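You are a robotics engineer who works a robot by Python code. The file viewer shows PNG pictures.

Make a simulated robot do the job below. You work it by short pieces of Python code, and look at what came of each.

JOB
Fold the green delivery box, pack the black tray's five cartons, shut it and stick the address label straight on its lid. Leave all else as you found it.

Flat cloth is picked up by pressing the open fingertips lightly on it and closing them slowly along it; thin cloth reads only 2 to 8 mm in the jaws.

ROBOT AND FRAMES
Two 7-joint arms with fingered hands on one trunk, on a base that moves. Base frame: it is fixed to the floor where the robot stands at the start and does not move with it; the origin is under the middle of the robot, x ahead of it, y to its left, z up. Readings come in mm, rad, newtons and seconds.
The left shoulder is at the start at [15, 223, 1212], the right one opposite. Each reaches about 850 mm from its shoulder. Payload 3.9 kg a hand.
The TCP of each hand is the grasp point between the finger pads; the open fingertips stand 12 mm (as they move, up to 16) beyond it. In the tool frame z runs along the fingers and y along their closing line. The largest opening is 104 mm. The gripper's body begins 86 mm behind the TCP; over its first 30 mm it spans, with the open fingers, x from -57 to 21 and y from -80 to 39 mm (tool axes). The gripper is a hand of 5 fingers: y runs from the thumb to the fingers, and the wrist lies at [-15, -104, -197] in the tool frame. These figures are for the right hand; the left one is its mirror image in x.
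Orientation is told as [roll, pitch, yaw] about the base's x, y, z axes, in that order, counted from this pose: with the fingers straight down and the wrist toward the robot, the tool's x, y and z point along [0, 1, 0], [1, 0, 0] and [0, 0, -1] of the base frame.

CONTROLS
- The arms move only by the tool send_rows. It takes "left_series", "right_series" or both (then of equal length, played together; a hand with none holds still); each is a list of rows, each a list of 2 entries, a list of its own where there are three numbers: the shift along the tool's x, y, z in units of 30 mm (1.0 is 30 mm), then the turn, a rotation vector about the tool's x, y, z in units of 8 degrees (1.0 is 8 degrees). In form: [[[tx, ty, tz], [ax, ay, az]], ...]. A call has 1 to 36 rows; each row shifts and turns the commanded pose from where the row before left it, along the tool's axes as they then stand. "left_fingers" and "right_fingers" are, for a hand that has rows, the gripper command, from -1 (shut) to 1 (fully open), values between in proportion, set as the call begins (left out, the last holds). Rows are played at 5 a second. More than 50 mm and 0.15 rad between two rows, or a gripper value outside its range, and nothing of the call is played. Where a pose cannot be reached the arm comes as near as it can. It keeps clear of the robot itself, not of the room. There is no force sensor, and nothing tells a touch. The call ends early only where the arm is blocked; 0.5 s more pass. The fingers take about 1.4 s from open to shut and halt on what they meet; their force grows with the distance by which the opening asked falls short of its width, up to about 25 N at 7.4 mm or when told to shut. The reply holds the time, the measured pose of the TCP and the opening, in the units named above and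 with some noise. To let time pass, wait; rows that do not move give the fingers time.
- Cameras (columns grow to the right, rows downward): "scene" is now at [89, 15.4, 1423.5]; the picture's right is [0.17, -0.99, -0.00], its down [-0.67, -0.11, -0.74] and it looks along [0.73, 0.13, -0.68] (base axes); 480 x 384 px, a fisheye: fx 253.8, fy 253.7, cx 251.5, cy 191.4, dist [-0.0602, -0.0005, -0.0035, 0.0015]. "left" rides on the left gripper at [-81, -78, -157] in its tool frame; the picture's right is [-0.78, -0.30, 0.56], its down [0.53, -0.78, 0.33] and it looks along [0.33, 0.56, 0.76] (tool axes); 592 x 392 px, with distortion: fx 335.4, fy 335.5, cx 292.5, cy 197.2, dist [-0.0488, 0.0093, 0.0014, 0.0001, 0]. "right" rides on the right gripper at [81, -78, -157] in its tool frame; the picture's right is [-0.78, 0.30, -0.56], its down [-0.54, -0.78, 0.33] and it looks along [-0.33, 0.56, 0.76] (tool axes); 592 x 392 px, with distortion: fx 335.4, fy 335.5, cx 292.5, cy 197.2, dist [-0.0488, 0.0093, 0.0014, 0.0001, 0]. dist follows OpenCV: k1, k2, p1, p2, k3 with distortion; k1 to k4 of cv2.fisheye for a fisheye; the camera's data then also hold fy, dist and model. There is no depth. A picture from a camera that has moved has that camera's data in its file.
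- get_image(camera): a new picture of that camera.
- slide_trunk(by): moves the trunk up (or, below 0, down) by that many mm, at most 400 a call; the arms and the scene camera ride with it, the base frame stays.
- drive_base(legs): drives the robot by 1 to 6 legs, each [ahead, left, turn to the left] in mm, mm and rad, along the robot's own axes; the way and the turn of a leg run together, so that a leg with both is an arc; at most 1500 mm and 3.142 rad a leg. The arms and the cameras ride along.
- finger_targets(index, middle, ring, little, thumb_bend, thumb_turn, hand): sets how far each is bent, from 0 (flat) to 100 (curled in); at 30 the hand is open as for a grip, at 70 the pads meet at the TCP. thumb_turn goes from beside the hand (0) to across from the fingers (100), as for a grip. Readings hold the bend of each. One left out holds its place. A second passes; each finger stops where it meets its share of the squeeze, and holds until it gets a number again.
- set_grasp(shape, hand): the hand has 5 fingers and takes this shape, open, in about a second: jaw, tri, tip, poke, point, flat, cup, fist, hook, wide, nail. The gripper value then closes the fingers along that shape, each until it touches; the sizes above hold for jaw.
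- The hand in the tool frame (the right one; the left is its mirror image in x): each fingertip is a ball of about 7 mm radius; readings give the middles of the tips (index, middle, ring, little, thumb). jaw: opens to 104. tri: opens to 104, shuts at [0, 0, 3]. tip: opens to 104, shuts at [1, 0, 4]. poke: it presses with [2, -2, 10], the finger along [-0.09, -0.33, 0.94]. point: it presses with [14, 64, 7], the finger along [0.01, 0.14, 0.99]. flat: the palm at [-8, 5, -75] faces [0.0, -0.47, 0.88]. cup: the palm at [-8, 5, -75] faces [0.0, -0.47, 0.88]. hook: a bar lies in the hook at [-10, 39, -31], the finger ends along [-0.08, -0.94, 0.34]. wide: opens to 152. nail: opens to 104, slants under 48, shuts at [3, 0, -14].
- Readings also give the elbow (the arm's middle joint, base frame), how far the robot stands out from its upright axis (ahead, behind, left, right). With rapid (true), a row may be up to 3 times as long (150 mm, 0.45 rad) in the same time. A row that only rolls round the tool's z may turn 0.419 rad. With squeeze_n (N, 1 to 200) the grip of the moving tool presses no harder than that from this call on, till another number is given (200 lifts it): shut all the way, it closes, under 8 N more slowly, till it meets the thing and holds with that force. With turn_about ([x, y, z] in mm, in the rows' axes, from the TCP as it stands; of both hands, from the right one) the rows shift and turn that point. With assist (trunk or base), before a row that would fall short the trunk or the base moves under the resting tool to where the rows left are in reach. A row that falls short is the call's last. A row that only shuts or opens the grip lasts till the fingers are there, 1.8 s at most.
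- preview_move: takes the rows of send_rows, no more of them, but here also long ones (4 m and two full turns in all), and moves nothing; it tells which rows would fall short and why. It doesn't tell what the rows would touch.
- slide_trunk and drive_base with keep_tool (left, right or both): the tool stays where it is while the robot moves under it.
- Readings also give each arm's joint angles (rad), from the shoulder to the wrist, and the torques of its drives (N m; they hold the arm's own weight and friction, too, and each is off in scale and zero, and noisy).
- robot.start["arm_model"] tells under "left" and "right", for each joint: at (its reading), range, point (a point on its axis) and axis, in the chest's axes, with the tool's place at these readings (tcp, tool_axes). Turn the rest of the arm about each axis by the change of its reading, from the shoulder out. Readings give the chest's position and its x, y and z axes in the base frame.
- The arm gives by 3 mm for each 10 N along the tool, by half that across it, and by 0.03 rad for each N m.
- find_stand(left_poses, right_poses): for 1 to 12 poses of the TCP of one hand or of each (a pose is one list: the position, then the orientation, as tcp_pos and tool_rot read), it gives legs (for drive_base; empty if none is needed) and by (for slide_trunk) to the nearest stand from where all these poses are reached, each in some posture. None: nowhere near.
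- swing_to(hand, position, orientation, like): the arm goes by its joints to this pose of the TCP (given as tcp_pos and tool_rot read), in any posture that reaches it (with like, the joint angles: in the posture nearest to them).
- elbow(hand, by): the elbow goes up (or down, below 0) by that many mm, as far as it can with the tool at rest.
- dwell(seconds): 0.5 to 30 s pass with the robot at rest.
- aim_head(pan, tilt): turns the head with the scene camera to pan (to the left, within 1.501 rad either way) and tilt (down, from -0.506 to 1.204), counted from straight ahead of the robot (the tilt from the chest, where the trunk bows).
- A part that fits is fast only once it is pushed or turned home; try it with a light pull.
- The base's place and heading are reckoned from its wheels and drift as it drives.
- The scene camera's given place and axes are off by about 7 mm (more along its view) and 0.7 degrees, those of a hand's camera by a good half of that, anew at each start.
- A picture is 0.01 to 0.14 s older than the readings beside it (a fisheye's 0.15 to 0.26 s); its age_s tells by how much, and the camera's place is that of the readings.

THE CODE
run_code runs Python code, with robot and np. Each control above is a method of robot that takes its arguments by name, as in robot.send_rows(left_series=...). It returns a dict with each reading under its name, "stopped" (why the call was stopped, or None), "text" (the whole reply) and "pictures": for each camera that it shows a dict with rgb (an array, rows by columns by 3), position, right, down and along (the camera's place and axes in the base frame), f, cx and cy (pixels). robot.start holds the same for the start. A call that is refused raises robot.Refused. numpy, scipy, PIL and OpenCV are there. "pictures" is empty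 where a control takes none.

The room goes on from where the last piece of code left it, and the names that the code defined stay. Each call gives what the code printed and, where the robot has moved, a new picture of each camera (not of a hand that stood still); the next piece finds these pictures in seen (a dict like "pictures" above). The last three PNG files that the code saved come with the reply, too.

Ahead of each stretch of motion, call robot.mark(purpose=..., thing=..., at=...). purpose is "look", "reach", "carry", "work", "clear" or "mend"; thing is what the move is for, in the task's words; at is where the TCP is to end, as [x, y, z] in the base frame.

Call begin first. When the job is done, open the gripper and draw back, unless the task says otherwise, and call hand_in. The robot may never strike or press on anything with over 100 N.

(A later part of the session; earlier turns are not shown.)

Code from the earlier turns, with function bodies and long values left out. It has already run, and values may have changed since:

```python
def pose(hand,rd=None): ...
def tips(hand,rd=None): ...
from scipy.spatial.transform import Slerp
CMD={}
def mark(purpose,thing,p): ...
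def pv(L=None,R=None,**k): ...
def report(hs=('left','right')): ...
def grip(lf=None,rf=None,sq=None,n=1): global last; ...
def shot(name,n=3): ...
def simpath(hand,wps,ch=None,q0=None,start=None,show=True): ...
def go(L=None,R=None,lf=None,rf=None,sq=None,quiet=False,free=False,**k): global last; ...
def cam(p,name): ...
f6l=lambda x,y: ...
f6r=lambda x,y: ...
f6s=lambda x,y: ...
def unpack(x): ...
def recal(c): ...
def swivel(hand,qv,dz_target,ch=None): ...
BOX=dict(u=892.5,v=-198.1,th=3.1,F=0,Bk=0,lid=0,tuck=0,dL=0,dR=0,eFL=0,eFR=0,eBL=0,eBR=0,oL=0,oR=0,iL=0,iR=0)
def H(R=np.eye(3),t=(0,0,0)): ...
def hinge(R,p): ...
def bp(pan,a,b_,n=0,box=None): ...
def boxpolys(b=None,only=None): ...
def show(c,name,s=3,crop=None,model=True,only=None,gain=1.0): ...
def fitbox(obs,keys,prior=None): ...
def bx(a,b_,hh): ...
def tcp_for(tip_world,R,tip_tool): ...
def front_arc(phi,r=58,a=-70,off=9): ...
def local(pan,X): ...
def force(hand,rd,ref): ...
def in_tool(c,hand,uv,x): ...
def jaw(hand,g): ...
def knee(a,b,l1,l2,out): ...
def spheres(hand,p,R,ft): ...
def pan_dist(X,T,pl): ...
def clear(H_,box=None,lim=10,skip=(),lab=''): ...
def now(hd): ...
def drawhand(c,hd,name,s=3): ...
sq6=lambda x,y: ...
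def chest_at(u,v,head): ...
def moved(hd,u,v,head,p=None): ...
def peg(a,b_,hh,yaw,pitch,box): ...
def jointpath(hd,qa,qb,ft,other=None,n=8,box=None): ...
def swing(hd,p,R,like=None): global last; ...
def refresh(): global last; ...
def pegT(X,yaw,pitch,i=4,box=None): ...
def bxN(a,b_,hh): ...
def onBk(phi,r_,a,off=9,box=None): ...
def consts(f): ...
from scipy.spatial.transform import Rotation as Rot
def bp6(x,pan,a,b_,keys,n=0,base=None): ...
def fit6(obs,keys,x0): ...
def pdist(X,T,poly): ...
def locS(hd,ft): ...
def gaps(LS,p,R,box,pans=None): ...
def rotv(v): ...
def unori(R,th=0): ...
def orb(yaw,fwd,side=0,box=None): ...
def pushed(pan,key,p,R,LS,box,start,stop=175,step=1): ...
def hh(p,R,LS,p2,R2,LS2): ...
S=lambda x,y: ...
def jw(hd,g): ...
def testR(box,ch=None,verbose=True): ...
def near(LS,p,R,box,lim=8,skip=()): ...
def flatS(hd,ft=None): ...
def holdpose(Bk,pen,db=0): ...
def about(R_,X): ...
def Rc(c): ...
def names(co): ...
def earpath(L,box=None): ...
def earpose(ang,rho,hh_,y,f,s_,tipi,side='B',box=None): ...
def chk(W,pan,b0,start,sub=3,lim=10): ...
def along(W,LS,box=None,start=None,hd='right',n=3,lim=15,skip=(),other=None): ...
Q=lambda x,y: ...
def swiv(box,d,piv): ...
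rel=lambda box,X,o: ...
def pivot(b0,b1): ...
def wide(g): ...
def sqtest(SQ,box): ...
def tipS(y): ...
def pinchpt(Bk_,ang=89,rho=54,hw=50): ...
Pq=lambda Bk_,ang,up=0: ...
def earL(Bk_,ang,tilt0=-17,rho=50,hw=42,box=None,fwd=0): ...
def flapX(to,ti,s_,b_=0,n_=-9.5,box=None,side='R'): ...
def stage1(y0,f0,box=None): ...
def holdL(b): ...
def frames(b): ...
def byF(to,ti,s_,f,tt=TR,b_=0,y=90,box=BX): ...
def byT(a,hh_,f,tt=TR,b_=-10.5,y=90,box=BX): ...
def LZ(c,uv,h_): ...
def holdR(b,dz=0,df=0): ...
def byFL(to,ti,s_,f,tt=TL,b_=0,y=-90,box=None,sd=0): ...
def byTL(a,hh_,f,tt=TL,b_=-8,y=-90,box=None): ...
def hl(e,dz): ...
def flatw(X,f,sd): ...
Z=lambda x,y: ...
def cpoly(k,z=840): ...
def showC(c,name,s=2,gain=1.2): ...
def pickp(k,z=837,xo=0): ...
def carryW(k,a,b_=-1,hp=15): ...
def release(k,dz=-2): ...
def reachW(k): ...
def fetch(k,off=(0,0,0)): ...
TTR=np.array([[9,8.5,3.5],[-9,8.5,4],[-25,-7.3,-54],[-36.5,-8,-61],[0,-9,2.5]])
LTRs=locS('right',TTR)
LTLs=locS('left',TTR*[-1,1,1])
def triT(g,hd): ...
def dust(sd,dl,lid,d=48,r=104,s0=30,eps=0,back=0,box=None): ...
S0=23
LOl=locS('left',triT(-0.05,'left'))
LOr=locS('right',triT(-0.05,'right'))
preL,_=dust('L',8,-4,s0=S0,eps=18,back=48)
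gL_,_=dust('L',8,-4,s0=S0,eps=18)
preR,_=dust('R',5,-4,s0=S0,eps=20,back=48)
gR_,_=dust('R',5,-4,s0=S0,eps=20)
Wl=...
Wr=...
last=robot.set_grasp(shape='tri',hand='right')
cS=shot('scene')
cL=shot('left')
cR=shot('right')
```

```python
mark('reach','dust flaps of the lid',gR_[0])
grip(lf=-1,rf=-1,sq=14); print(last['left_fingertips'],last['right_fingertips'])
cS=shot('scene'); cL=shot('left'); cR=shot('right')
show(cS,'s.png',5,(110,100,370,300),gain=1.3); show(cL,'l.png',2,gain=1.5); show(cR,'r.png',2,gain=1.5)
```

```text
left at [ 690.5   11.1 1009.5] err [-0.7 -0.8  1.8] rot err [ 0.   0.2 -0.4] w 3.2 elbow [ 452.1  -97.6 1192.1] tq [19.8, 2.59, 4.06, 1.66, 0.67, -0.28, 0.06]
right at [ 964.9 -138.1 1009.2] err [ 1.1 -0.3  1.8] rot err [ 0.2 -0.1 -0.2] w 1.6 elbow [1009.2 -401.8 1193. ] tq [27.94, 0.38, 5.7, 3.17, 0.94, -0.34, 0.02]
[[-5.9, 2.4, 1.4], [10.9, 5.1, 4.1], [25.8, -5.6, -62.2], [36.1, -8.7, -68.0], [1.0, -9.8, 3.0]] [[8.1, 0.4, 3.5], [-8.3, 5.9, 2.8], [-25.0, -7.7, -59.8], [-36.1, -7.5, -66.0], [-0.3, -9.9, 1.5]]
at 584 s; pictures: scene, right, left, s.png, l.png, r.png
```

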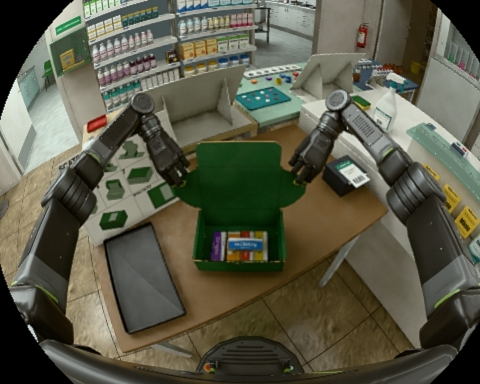

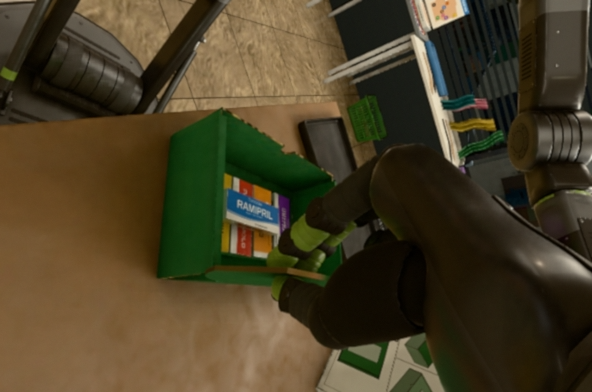

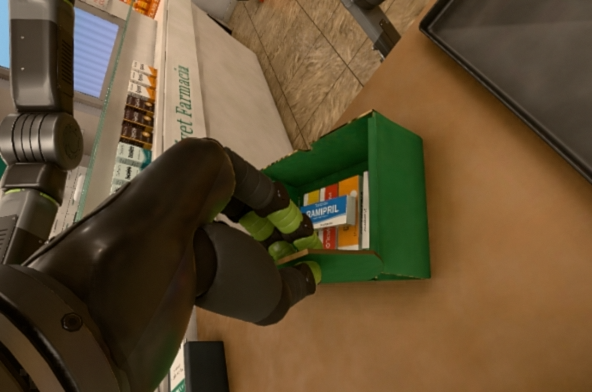

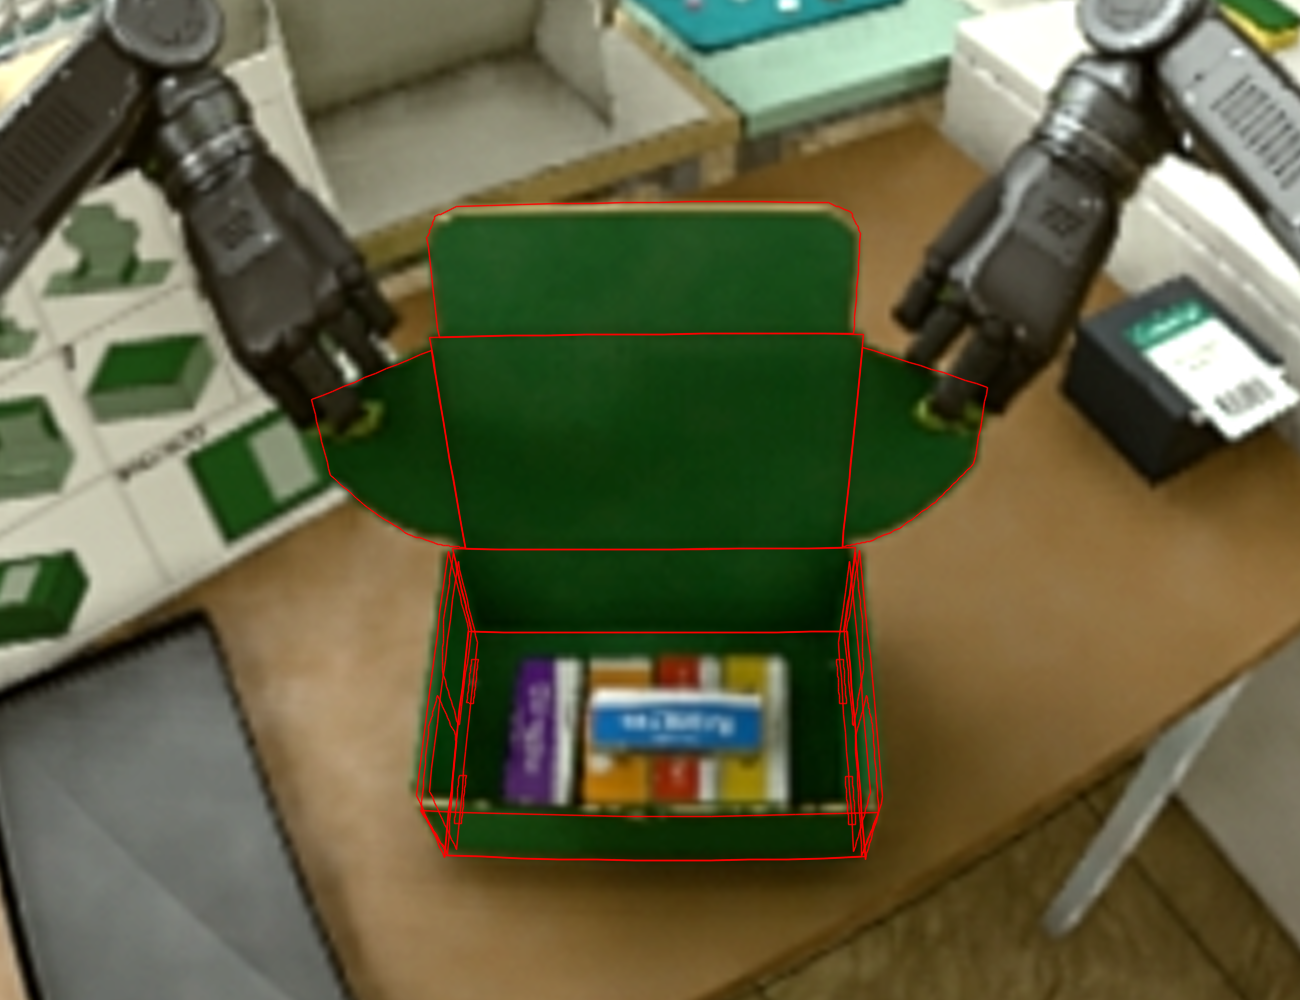

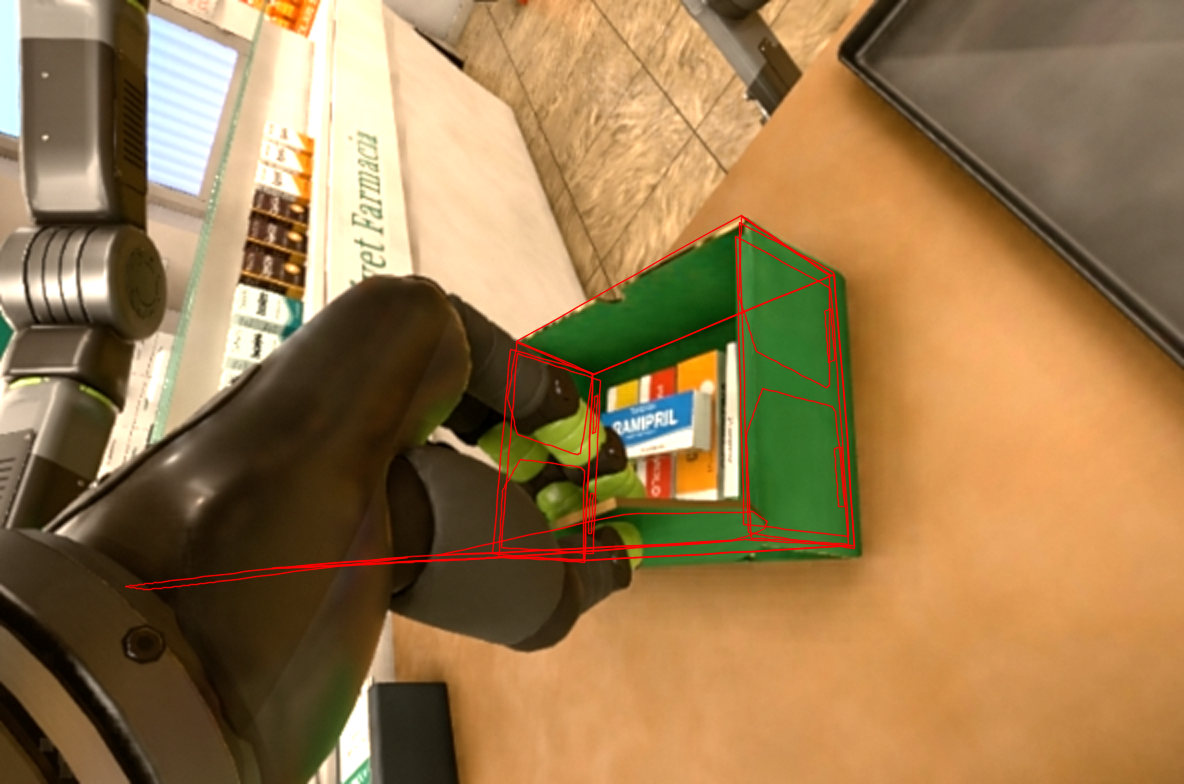

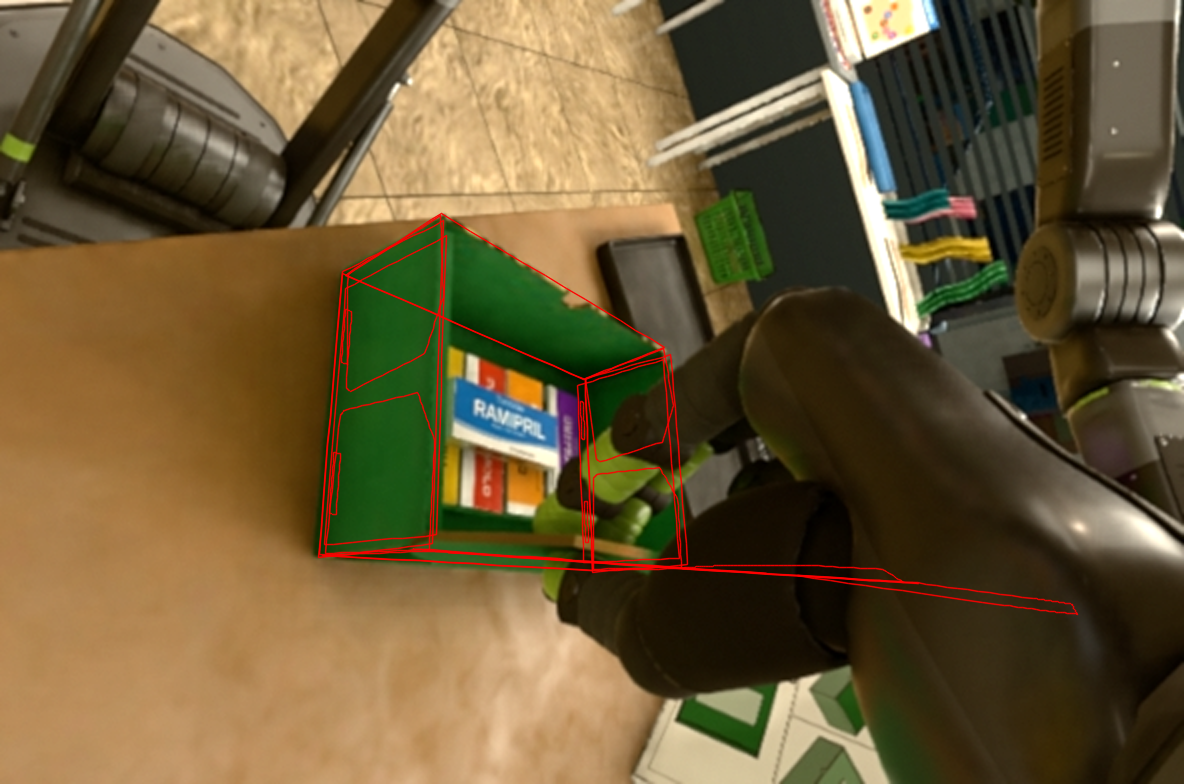

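```python
GT={}
for sd,hd in(('L','left'),('R','right')):
    t=np.array(last[hd+'_fingertips']); c=(t[4]+t[:2].mean(0))/2; p,R_=pose(hd); X=local('lid',p+R_@c); sg=1 if sd=='R' else -1
    GT[sd]=(c,np.hypot(sg*X[0]-106.8,X[2]),X[1]-155); print(sd,c.round(1),'d,r',np.round(GT[sd][1:],1),'angle',np.degrees(np.arctan2(X[2],sg*X[0]-106.8)).round(1))
def dustG(sd,dl,lid,eps=0,s0=S0,box=None,dz=-1.5):
    c,d,r=GT[sd]; (p,R_),b=dust(sd,dl,lid,d=d,r=r,s0=s0,eps=eps,box=box); return p+R_@[0,0,3]-R_@c+[0,0,dz],R_
st=((22,-4,12),(42,-4,7),(62,-3,4))
WL_=[dustG('L',*x) for x in st]; WR_=[dustG('R',*x) for x in st]
mark('work','dust flaps of the lid',WR_[-1][0])
go(L=WL_,R=WR_,v=9,w=4.5)
BOX.update(dL=62,dR=62,lid=-3)
cS=shot('scene'); cL=shot('left'); cR=shot('right')
show(cS,'s.png',5,(110,100,370,300),gain=1.3); show(cL,'l.png',2,gain=1.5); show(cR,'r.png',2,gain=1.5)
```

```text
L [ 1.8 -3.   2.9] d,r [ 47.9 106.4] angle 6.0
R [-0.2 -3.4  2.3] d,r [ 50.4 106.5] angle 1.9
left at [ 693.4  -38.8 1014.2] err [-2.3 -2.   2.2] rot err [-0.2 -0.  -0.2] w 2.6 elbow [ 326.1 -112.7 1165.3] tq [15.64, 3.56, 6.91, 2.31, 1.12, 0.65, 0.04]
right at [ 919.4 -163.  1012.4] err [ 1.1 -0.7  0.1] rot err [0.1 0.2 0.1] w 1.2 elbow [1066.3 -520.1 1147.1] tq [21.07, 1.02, 8.76, 4.06, 1.12, 0.49, 0.04]
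at 586 s; pictures: scene, right, left, s.png, l.png, r.png
```

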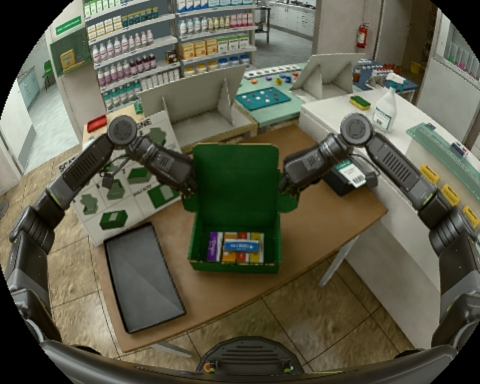

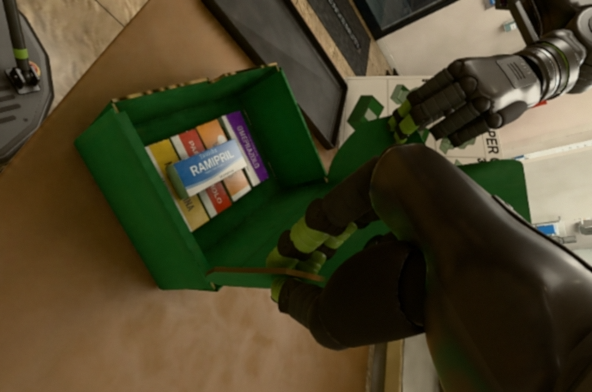

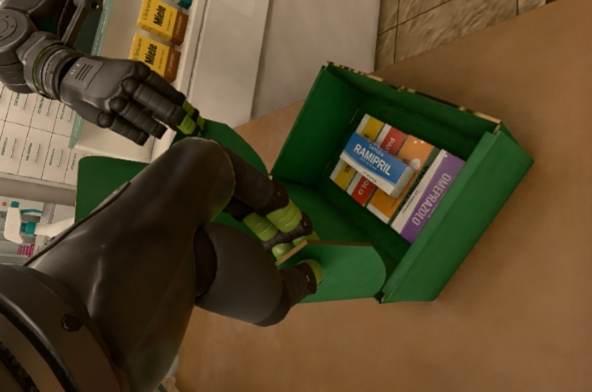

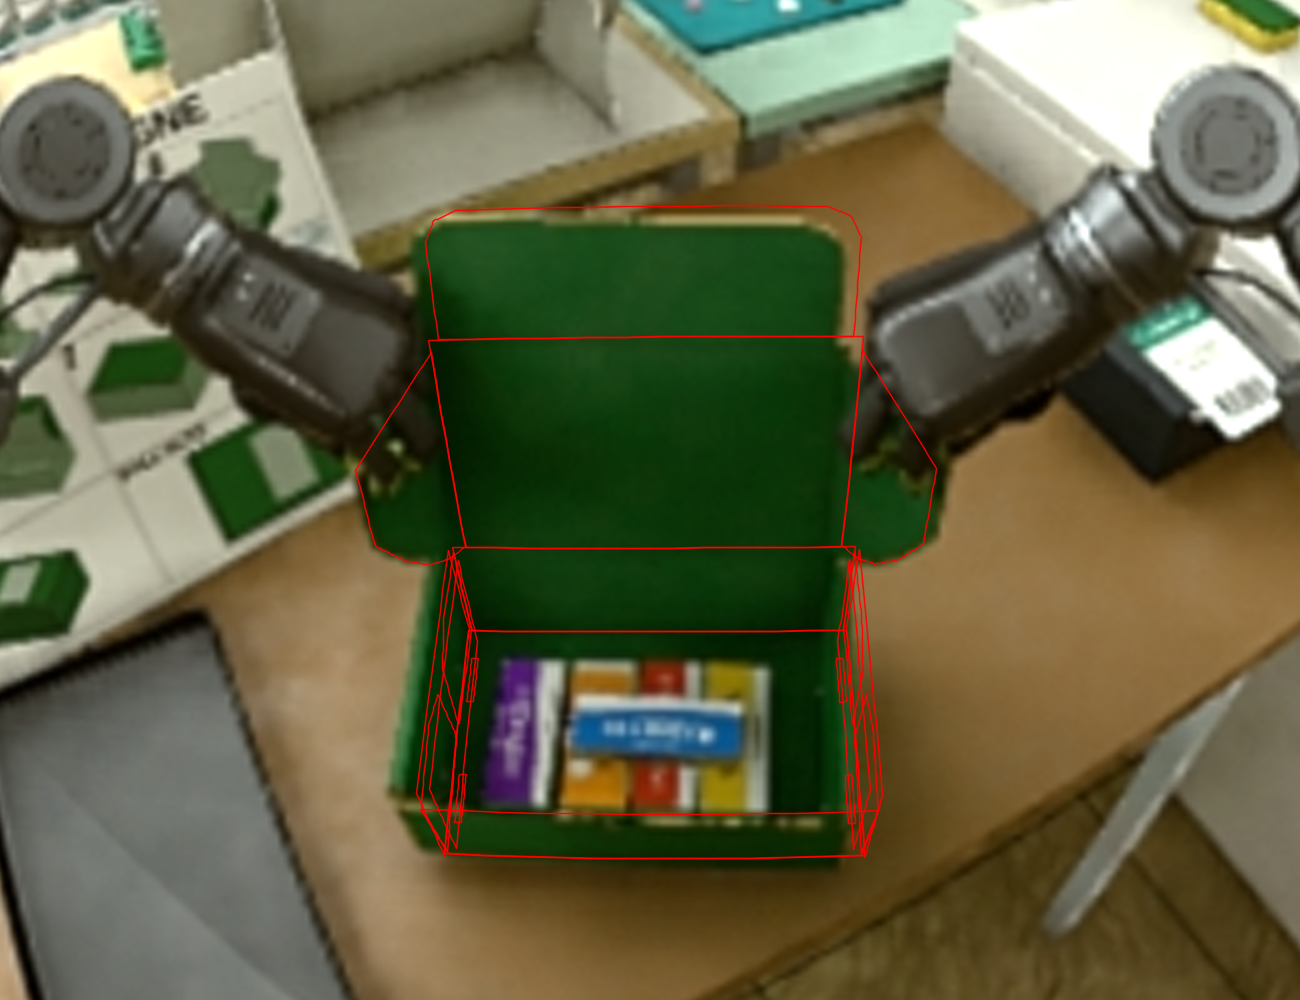

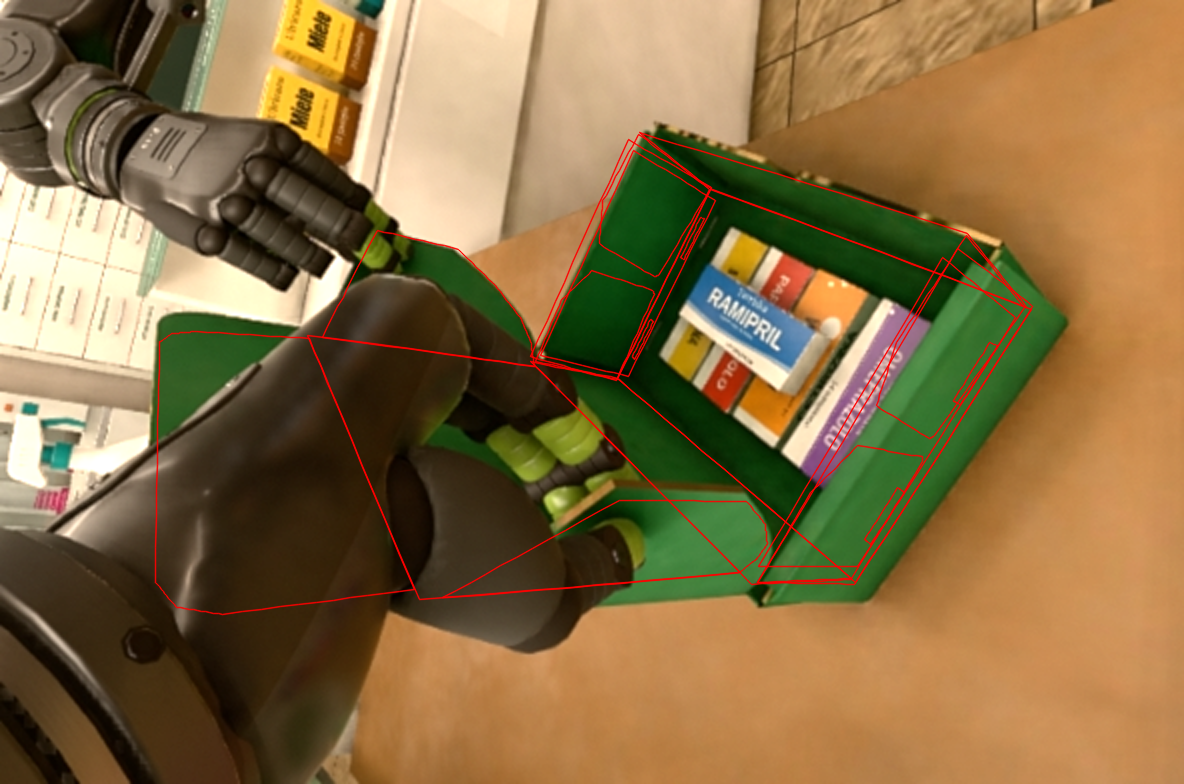

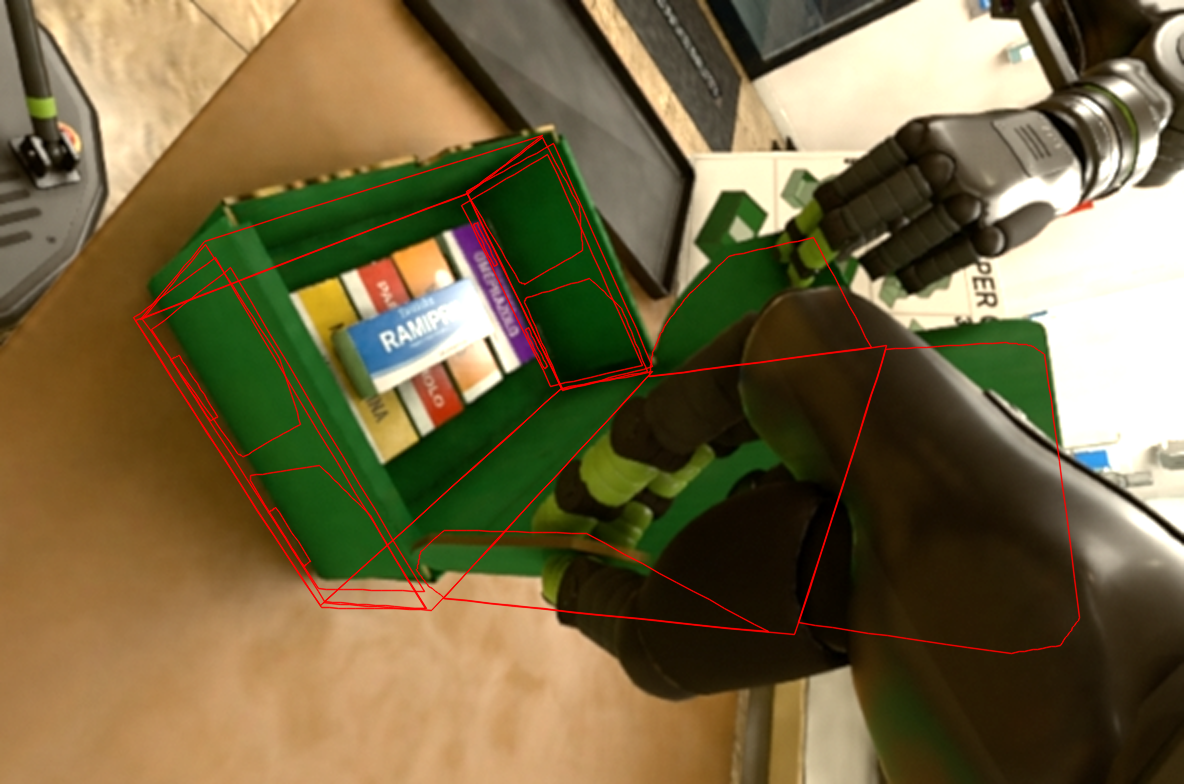

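```python
fitbox([(cL,'oL',-116.5,-77.4,Q(1067,323)),(cL,'oL',-116.5,77.4,Q(868,600)),(cL,'F',-114.5,-152,Q(1001,244)),(cL,'F',114.5,-152,Q(656,125)),(cR,'oR',116.5,-77.4,Q(151,285)),(cR,'oR',116.5,77.4,Q(318,578)),(cR,'F',114.5,-152,Q(224,201)),(cR,'F',-114.5,-152,Q(553,127)),
 (cL,'dL',-174,270.4,Q(612,485)),(cL,'dL',-174,218.3,Q(745,488)),(cR,'dR',174,270.4,Q(583,543)),(cR,'dL',-174,218.3,Q(729,249)),(cL,'dR',174,218.3,Q(460,247)),(cL,'Bk',-114.5,153,Q(755,598)),(cR,'Bk',114.5,153,Q(432,581))],['u','v','th','dL','dR','lid','F','Bk'])
for sd,hd in(('L','left'),('R','right')):
    t=np.array(last[hd+'_fingertips']); c=(t[4]+t[:2].mean(0))/2; p,R_=pose(hd); X=local('lid',p+R_@c); sg=1 if sd=='R' else -1
    print(sd,c.round(1),'d,r',np.hypot(sg*X[0]-106.8,X[2]).round(1),(X[1]-155).round(1),'angle',np.degrees(np.arctan2(X[2],sg*X[0]-106.8)).round(1))
show(cL,'l.png',2,gain=1.5); show(cR,'r.png',2,gain=1.5)
```

```text
{'u': 772.6, 'v': -137.7, 'th': -31.7, 'dL': 74.3, 'dR': 48.9, 'lid': -2.4, 'F': 83.3, 'Bk': 85.8} res [-1.5 -2.1 -1.1 -2.7  1.5 -0.3  1.6 -2.4  1.1  0.1  2.6  1.   0.8  1.5  0.3  2.1  0.2  1.  -2.   0.2 -2.2 -0.7 -1.1  2.1 -1.4  0.2  4.8  0.3 -0.7  0.4]
L [ 0.7 -3.8  2.1] d,r 51.5 106.5 angle 72.5
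R [ 0.  -4.8  3.2] d,r 50.0 104.9 angle 45.4
at 586 s; pictures: l.png, r.png
```

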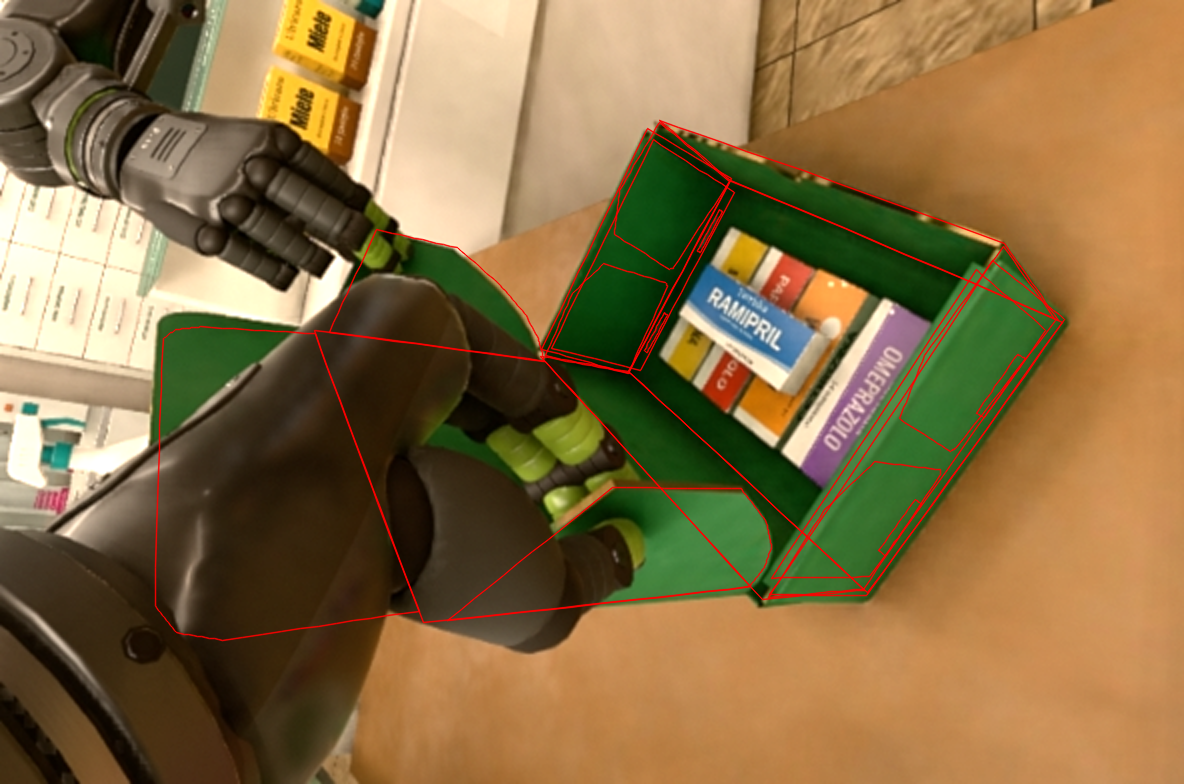

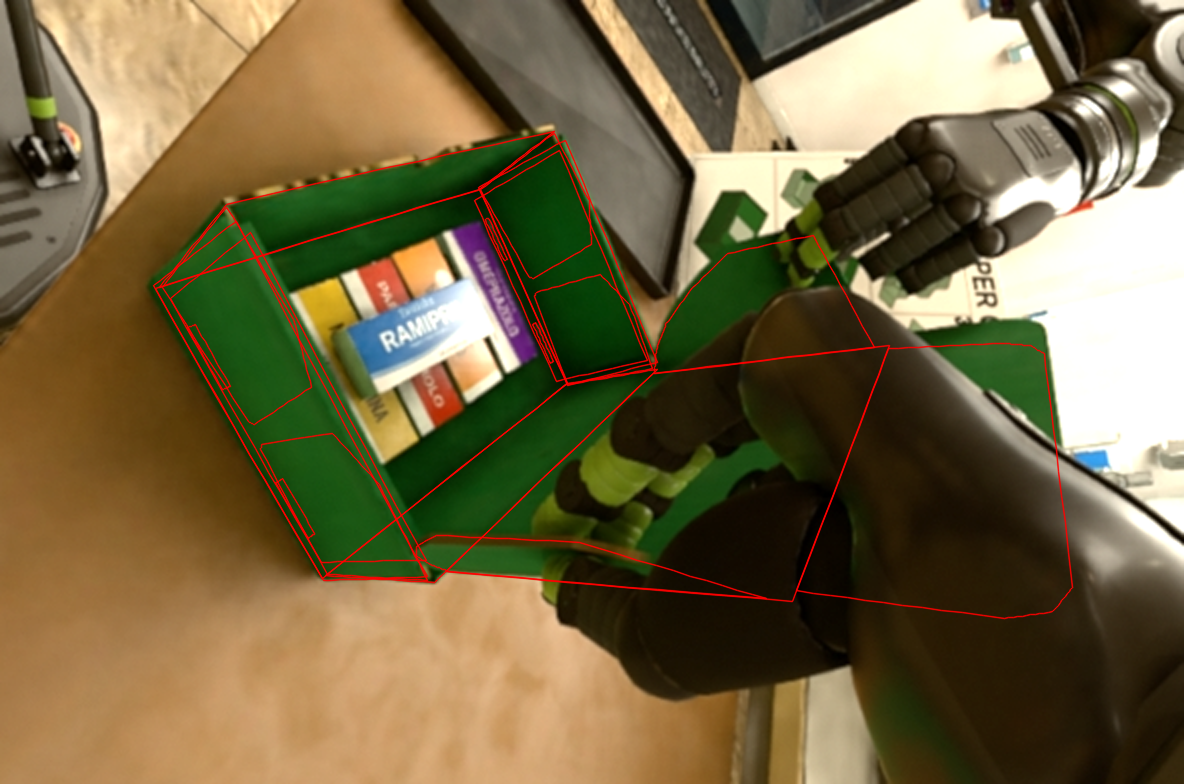

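```python
import inspect
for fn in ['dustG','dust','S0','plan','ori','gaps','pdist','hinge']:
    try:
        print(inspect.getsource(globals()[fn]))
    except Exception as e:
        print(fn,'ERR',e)
cs=shot('scene'); cl=shot('left'); cr=shot('right')
show(cs,'s.png',5,(120,60,380,310)); show(cl,'l.png',2); show(cr,'r.png',2)
report()
```

```text
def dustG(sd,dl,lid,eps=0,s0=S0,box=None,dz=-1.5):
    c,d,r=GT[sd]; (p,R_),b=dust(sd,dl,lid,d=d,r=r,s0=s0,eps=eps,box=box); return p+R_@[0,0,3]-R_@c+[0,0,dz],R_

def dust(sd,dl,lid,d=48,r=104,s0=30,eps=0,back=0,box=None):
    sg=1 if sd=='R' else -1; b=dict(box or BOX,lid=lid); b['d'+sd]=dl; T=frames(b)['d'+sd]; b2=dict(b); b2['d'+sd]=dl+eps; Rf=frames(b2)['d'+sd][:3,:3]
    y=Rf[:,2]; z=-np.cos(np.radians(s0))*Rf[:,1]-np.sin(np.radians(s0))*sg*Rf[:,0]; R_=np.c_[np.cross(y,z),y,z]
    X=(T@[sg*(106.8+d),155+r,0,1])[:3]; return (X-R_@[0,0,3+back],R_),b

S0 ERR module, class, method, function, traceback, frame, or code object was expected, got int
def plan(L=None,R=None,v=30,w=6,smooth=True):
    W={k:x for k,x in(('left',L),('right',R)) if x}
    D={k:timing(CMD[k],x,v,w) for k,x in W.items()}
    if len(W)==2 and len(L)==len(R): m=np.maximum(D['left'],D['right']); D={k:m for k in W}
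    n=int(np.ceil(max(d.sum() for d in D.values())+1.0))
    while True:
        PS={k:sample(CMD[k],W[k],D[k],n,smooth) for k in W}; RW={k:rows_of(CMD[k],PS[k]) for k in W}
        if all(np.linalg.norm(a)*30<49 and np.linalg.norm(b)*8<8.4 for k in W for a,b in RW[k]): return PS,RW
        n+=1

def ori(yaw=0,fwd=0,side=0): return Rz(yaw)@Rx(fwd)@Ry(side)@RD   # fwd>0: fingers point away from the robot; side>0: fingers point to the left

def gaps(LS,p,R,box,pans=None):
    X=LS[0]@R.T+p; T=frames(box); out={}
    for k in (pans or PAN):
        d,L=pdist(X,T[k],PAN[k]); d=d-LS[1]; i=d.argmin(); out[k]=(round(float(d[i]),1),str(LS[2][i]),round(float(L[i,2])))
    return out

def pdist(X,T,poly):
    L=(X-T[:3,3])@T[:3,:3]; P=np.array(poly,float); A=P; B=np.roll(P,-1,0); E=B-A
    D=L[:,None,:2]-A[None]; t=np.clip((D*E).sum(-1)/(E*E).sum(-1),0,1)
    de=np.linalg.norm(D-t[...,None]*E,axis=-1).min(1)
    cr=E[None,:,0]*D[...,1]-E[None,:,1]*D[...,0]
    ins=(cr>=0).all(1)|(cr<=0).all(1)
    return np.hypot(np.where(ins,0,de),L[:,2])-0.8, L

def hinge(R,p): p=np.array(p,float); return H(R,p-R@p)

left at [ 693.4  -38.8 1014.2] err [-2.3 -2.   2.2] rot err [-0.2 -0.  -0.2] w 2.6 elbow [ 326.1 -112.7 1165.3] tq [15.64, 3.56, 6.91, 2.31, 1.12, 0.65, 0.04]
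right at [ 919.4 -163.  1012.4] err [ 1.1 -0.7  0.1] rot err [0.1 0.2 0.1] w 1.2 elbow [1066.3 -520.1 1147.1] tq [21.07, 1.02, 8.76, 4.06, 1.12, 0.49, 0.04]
at 586 s; pictures: s.png, l.png, r.png
```

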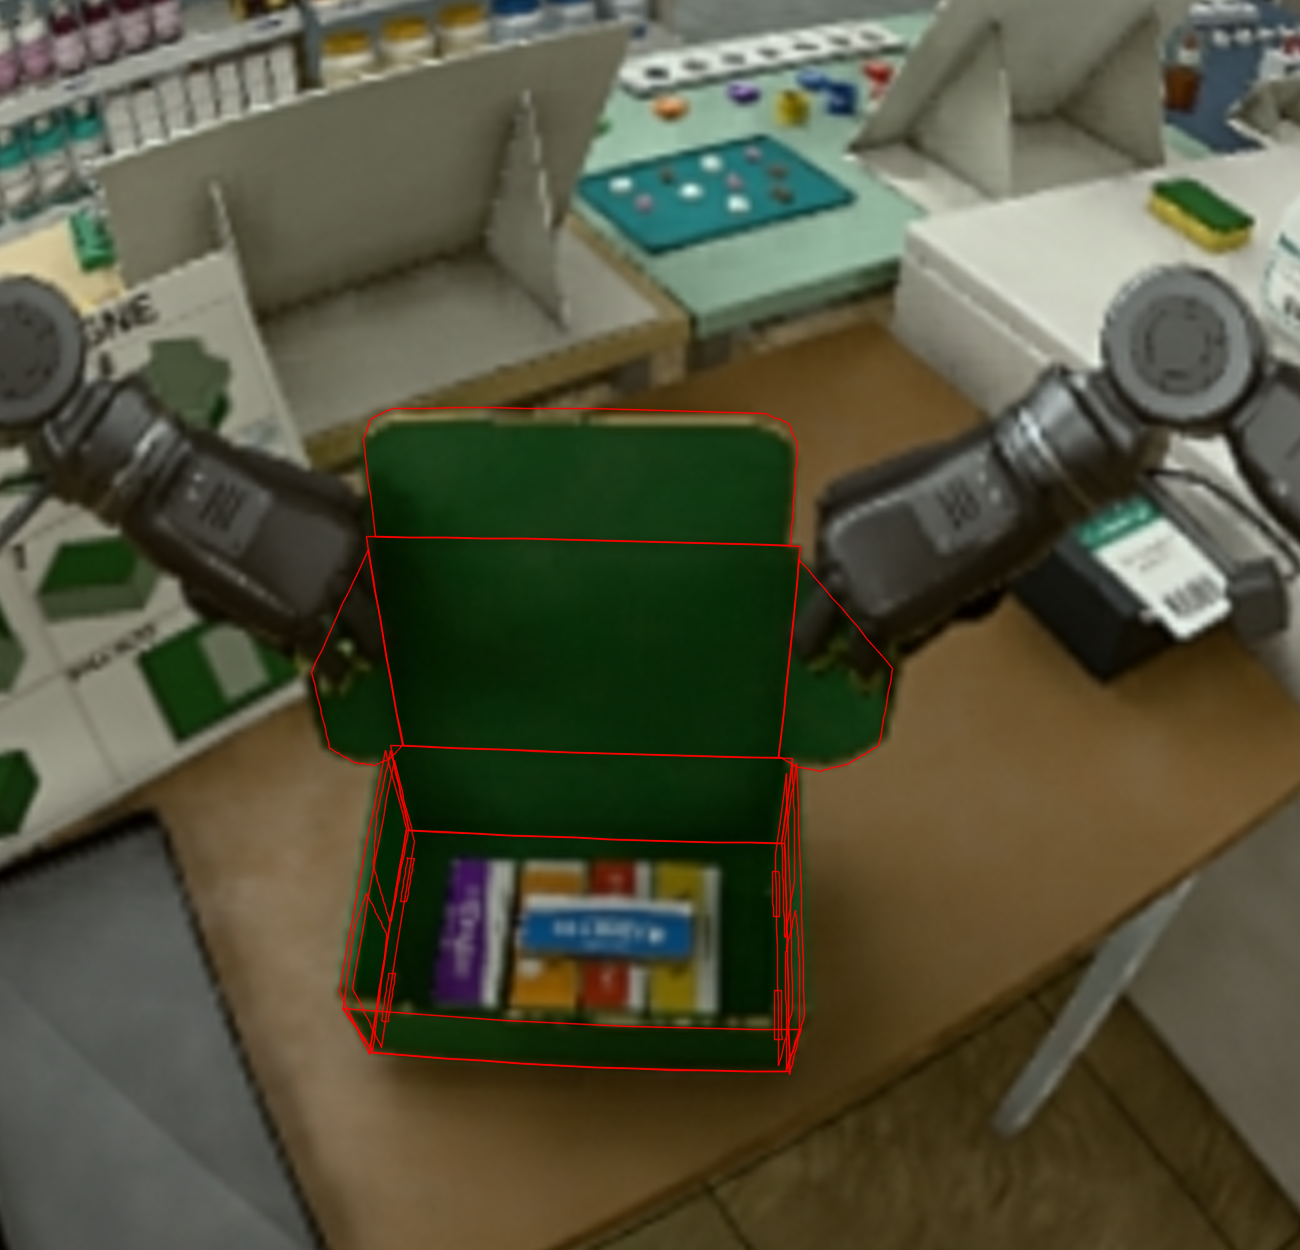

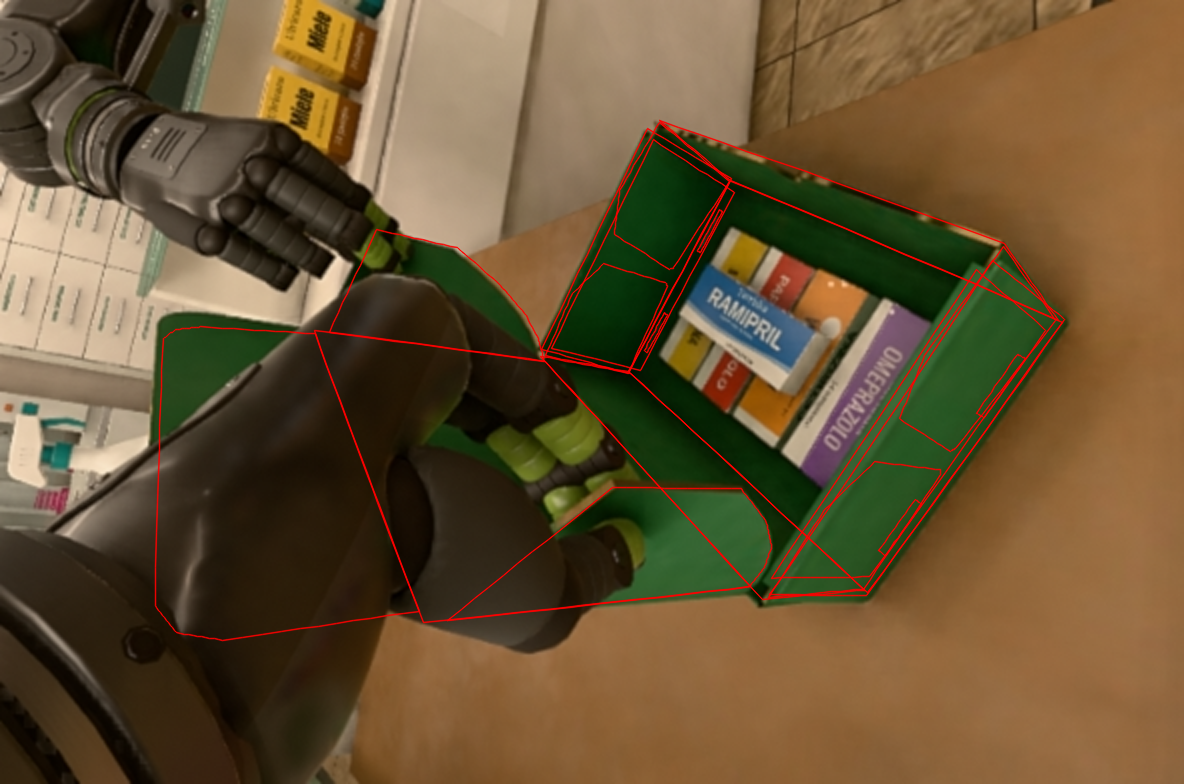

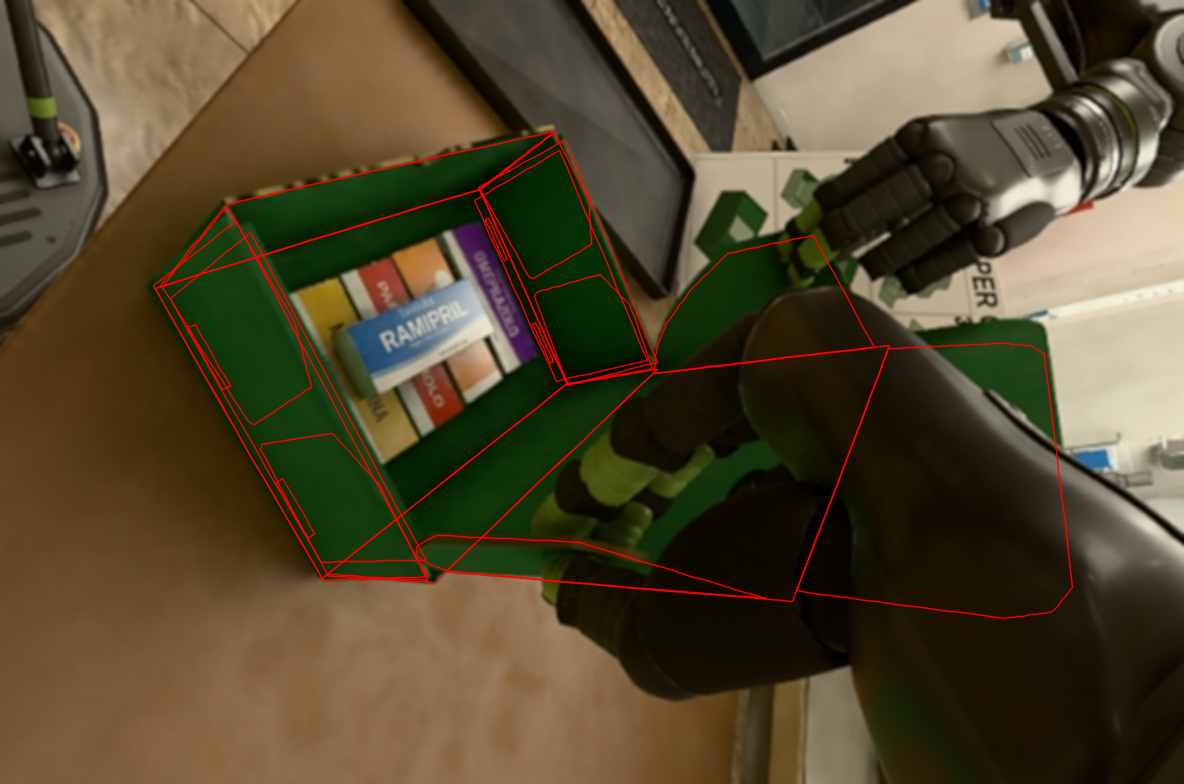

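```python
GT={'L':(np.array([0.7,-3.8,2.1]),50.5,105.5),'R':(np.array([0,-4.8,3.2]),50.5,105.5)}
HD={'L':'left','R':'right'}; LSs={'L':LTLs,'R':LTRs}
for sd in 'LR':
    p,R_=pose(HD[sd]); c=GT[sd][0]
    X=p+R_@c
    print(sd,'pinch centre in lid frame',local('lid',X),'in flap frame',local('d'+sd,X))
    T=frames(BOX)['lid']; Rl=T[:3,:3].T@R_
    print('  tool y in lid frame',Rl[:,1].round(3),'angle',np.degrees(np.arctan2(abs(Rl[0,1]),Rl[2,1])).round(1),'tool z',Rl[:,2].round(3))
    for dl in (BOX['d'+sd],96):
        pg,Rg=dustG(sd,dl,BOX['lid'])
        print('  dl',round(dl),'target',pg.round(1),'cmd',CMD[HD[sd]][0].round(1),'rot diff',np.degrees(Rot.from_matrix(Rg@CMD[HD[sd]][1].T).magnitude()).round(1),near(LSs[sd],pg,Rg,dict(BOX,**{'d'+sd:dl}),12))
    print(tips(HD[sd]))
print(S0)
```

```text
L pinch centre in lid frame [-122.2  261.5   49.2] in flap frame [-158.3  261.5   -1.5]
  tool y in lid frame [0.9 0.  0.4] angle 68.2 tool z [ 0.2 -0.9 -0.4]
  dl 74 target [ 695.6  -39.2 1011.6] cmd [ 695.7  -36.8 1012. ] rot diff 5.9 {'dL': (-3.1, 'Ttip')}
  dl 96 target [ 712.2  -49.8 1011.6] cmd [ 695.7  -36.8 1012. ] rot diff 27.6 {'dL': (-3.1, 'Ttip')}
[[ 691.6  -43.8 1010.2]
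 [ 702.   -35.1 1014.3]
 [ 692.5  -30.6 1083.4]
 [ 699.4  -22.3 1091.4]
 [ 687.6  -30.6 1012.2]]
R pinch centre in lid frame [142.  259.9  35.6] in flap frame [156.7 259.9  -3.1]
  tool y in lid frame [-0.9 -0.   0.4] angle 63.4 tool z [-0.2 -0.9 -0.4]
  dl 49 target [ 916.9 -165.2 1011.9] cmd [ 918.2 -162.3 1012.3] rot diff 14.7 {'dR': (-4.0, 'Ttip')}
  dl 96 target [ 877.7 -151.3 1012.9] cmd [ 918.2 -162.3 1012.3] rot diff 32.4 {'dR': (-4.1, 'Ttip')}
[[ 919.5 -169.8 1006.5]
 [ 915.5 -152.8 1012.1]
 [ 927.7 -159.8 1081.9]
 [ 930.3 -150.6 1089.8]
 [ 930.6 -163.7 1009. ]]
23
at 586 s; pictures: none, as the robot has not moved
```

```python
WL=[];WR=[]
for t in (0.25,0.5,0.75,1.0):
    WL.append(dustG('L',74+(98-74)*t,BOX['lid'],eps=-6*(1-t)))
    WR.append(dustG('R',49+(98-49)*t,BOX['lid'],eps=14.5*(1-t)))
print(pv(L=WL,R=WR))
print(hh(*WL[-1],LTLs,*WR[-1],LTRs))
mark('work','dust flaps of the green delivery box',WR[-1][0])
go(L=WL,R=WR,v=8,w=4)
cs=shot('scene'); cl=shot('left'); cr=shot('right')
BOX.update(dL=98,dR=98)
show(cs,'s.png',5,(120,60,380,310),gain=1.3); show(cl,'l.png',2); show(cr,'r.png',2)
```

```text
7 rows: ['every row is in reach']
every row is in reach
left fingertips at the last pose, as now bent (base frame): [[700.0, 146.0, 1009.0], [701.0, 162.0, 1012.0], [696.0, 158.0, 1082.0], [696.0, 168.0, 1090.0], [688.0, 154.0, 1011.0]]
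right fingertips at the last pose, as now bent (base frame): [[883.0, 99.0, 1008.0], [883.0, 116.0, 1012.0], [889.0, 110.0, 1082.0], [895.0, 118.0, 1090.0], [895.0, 102.0, 1011.0]]
(104, 'Ip', 'Ip')
left at [ 712.7  -52.  1013.2] err [-1.2 -1.6  1.6] rot err [-0.2  0.2 -0.3] w 1.1 elbow [ 311.4 -114.9 1167.8] tq [14.82, 2.68, 6.56, 2.35, 0.45, 1.05, 0.06]
right at [ 876.7 -152.6 1013.4] err [ 0.3 -2.5  0.6] rot err [ 0.3  0.3 -0.3] w 0.7 elbow [1066.6 -513.5 1146.1] tq [19.74, 0.04, 8.61, 3.31, 0.34, 0.79, 0.04]
at 589 s; pictures: scene, right, left, s.png, l.png, r.png
```

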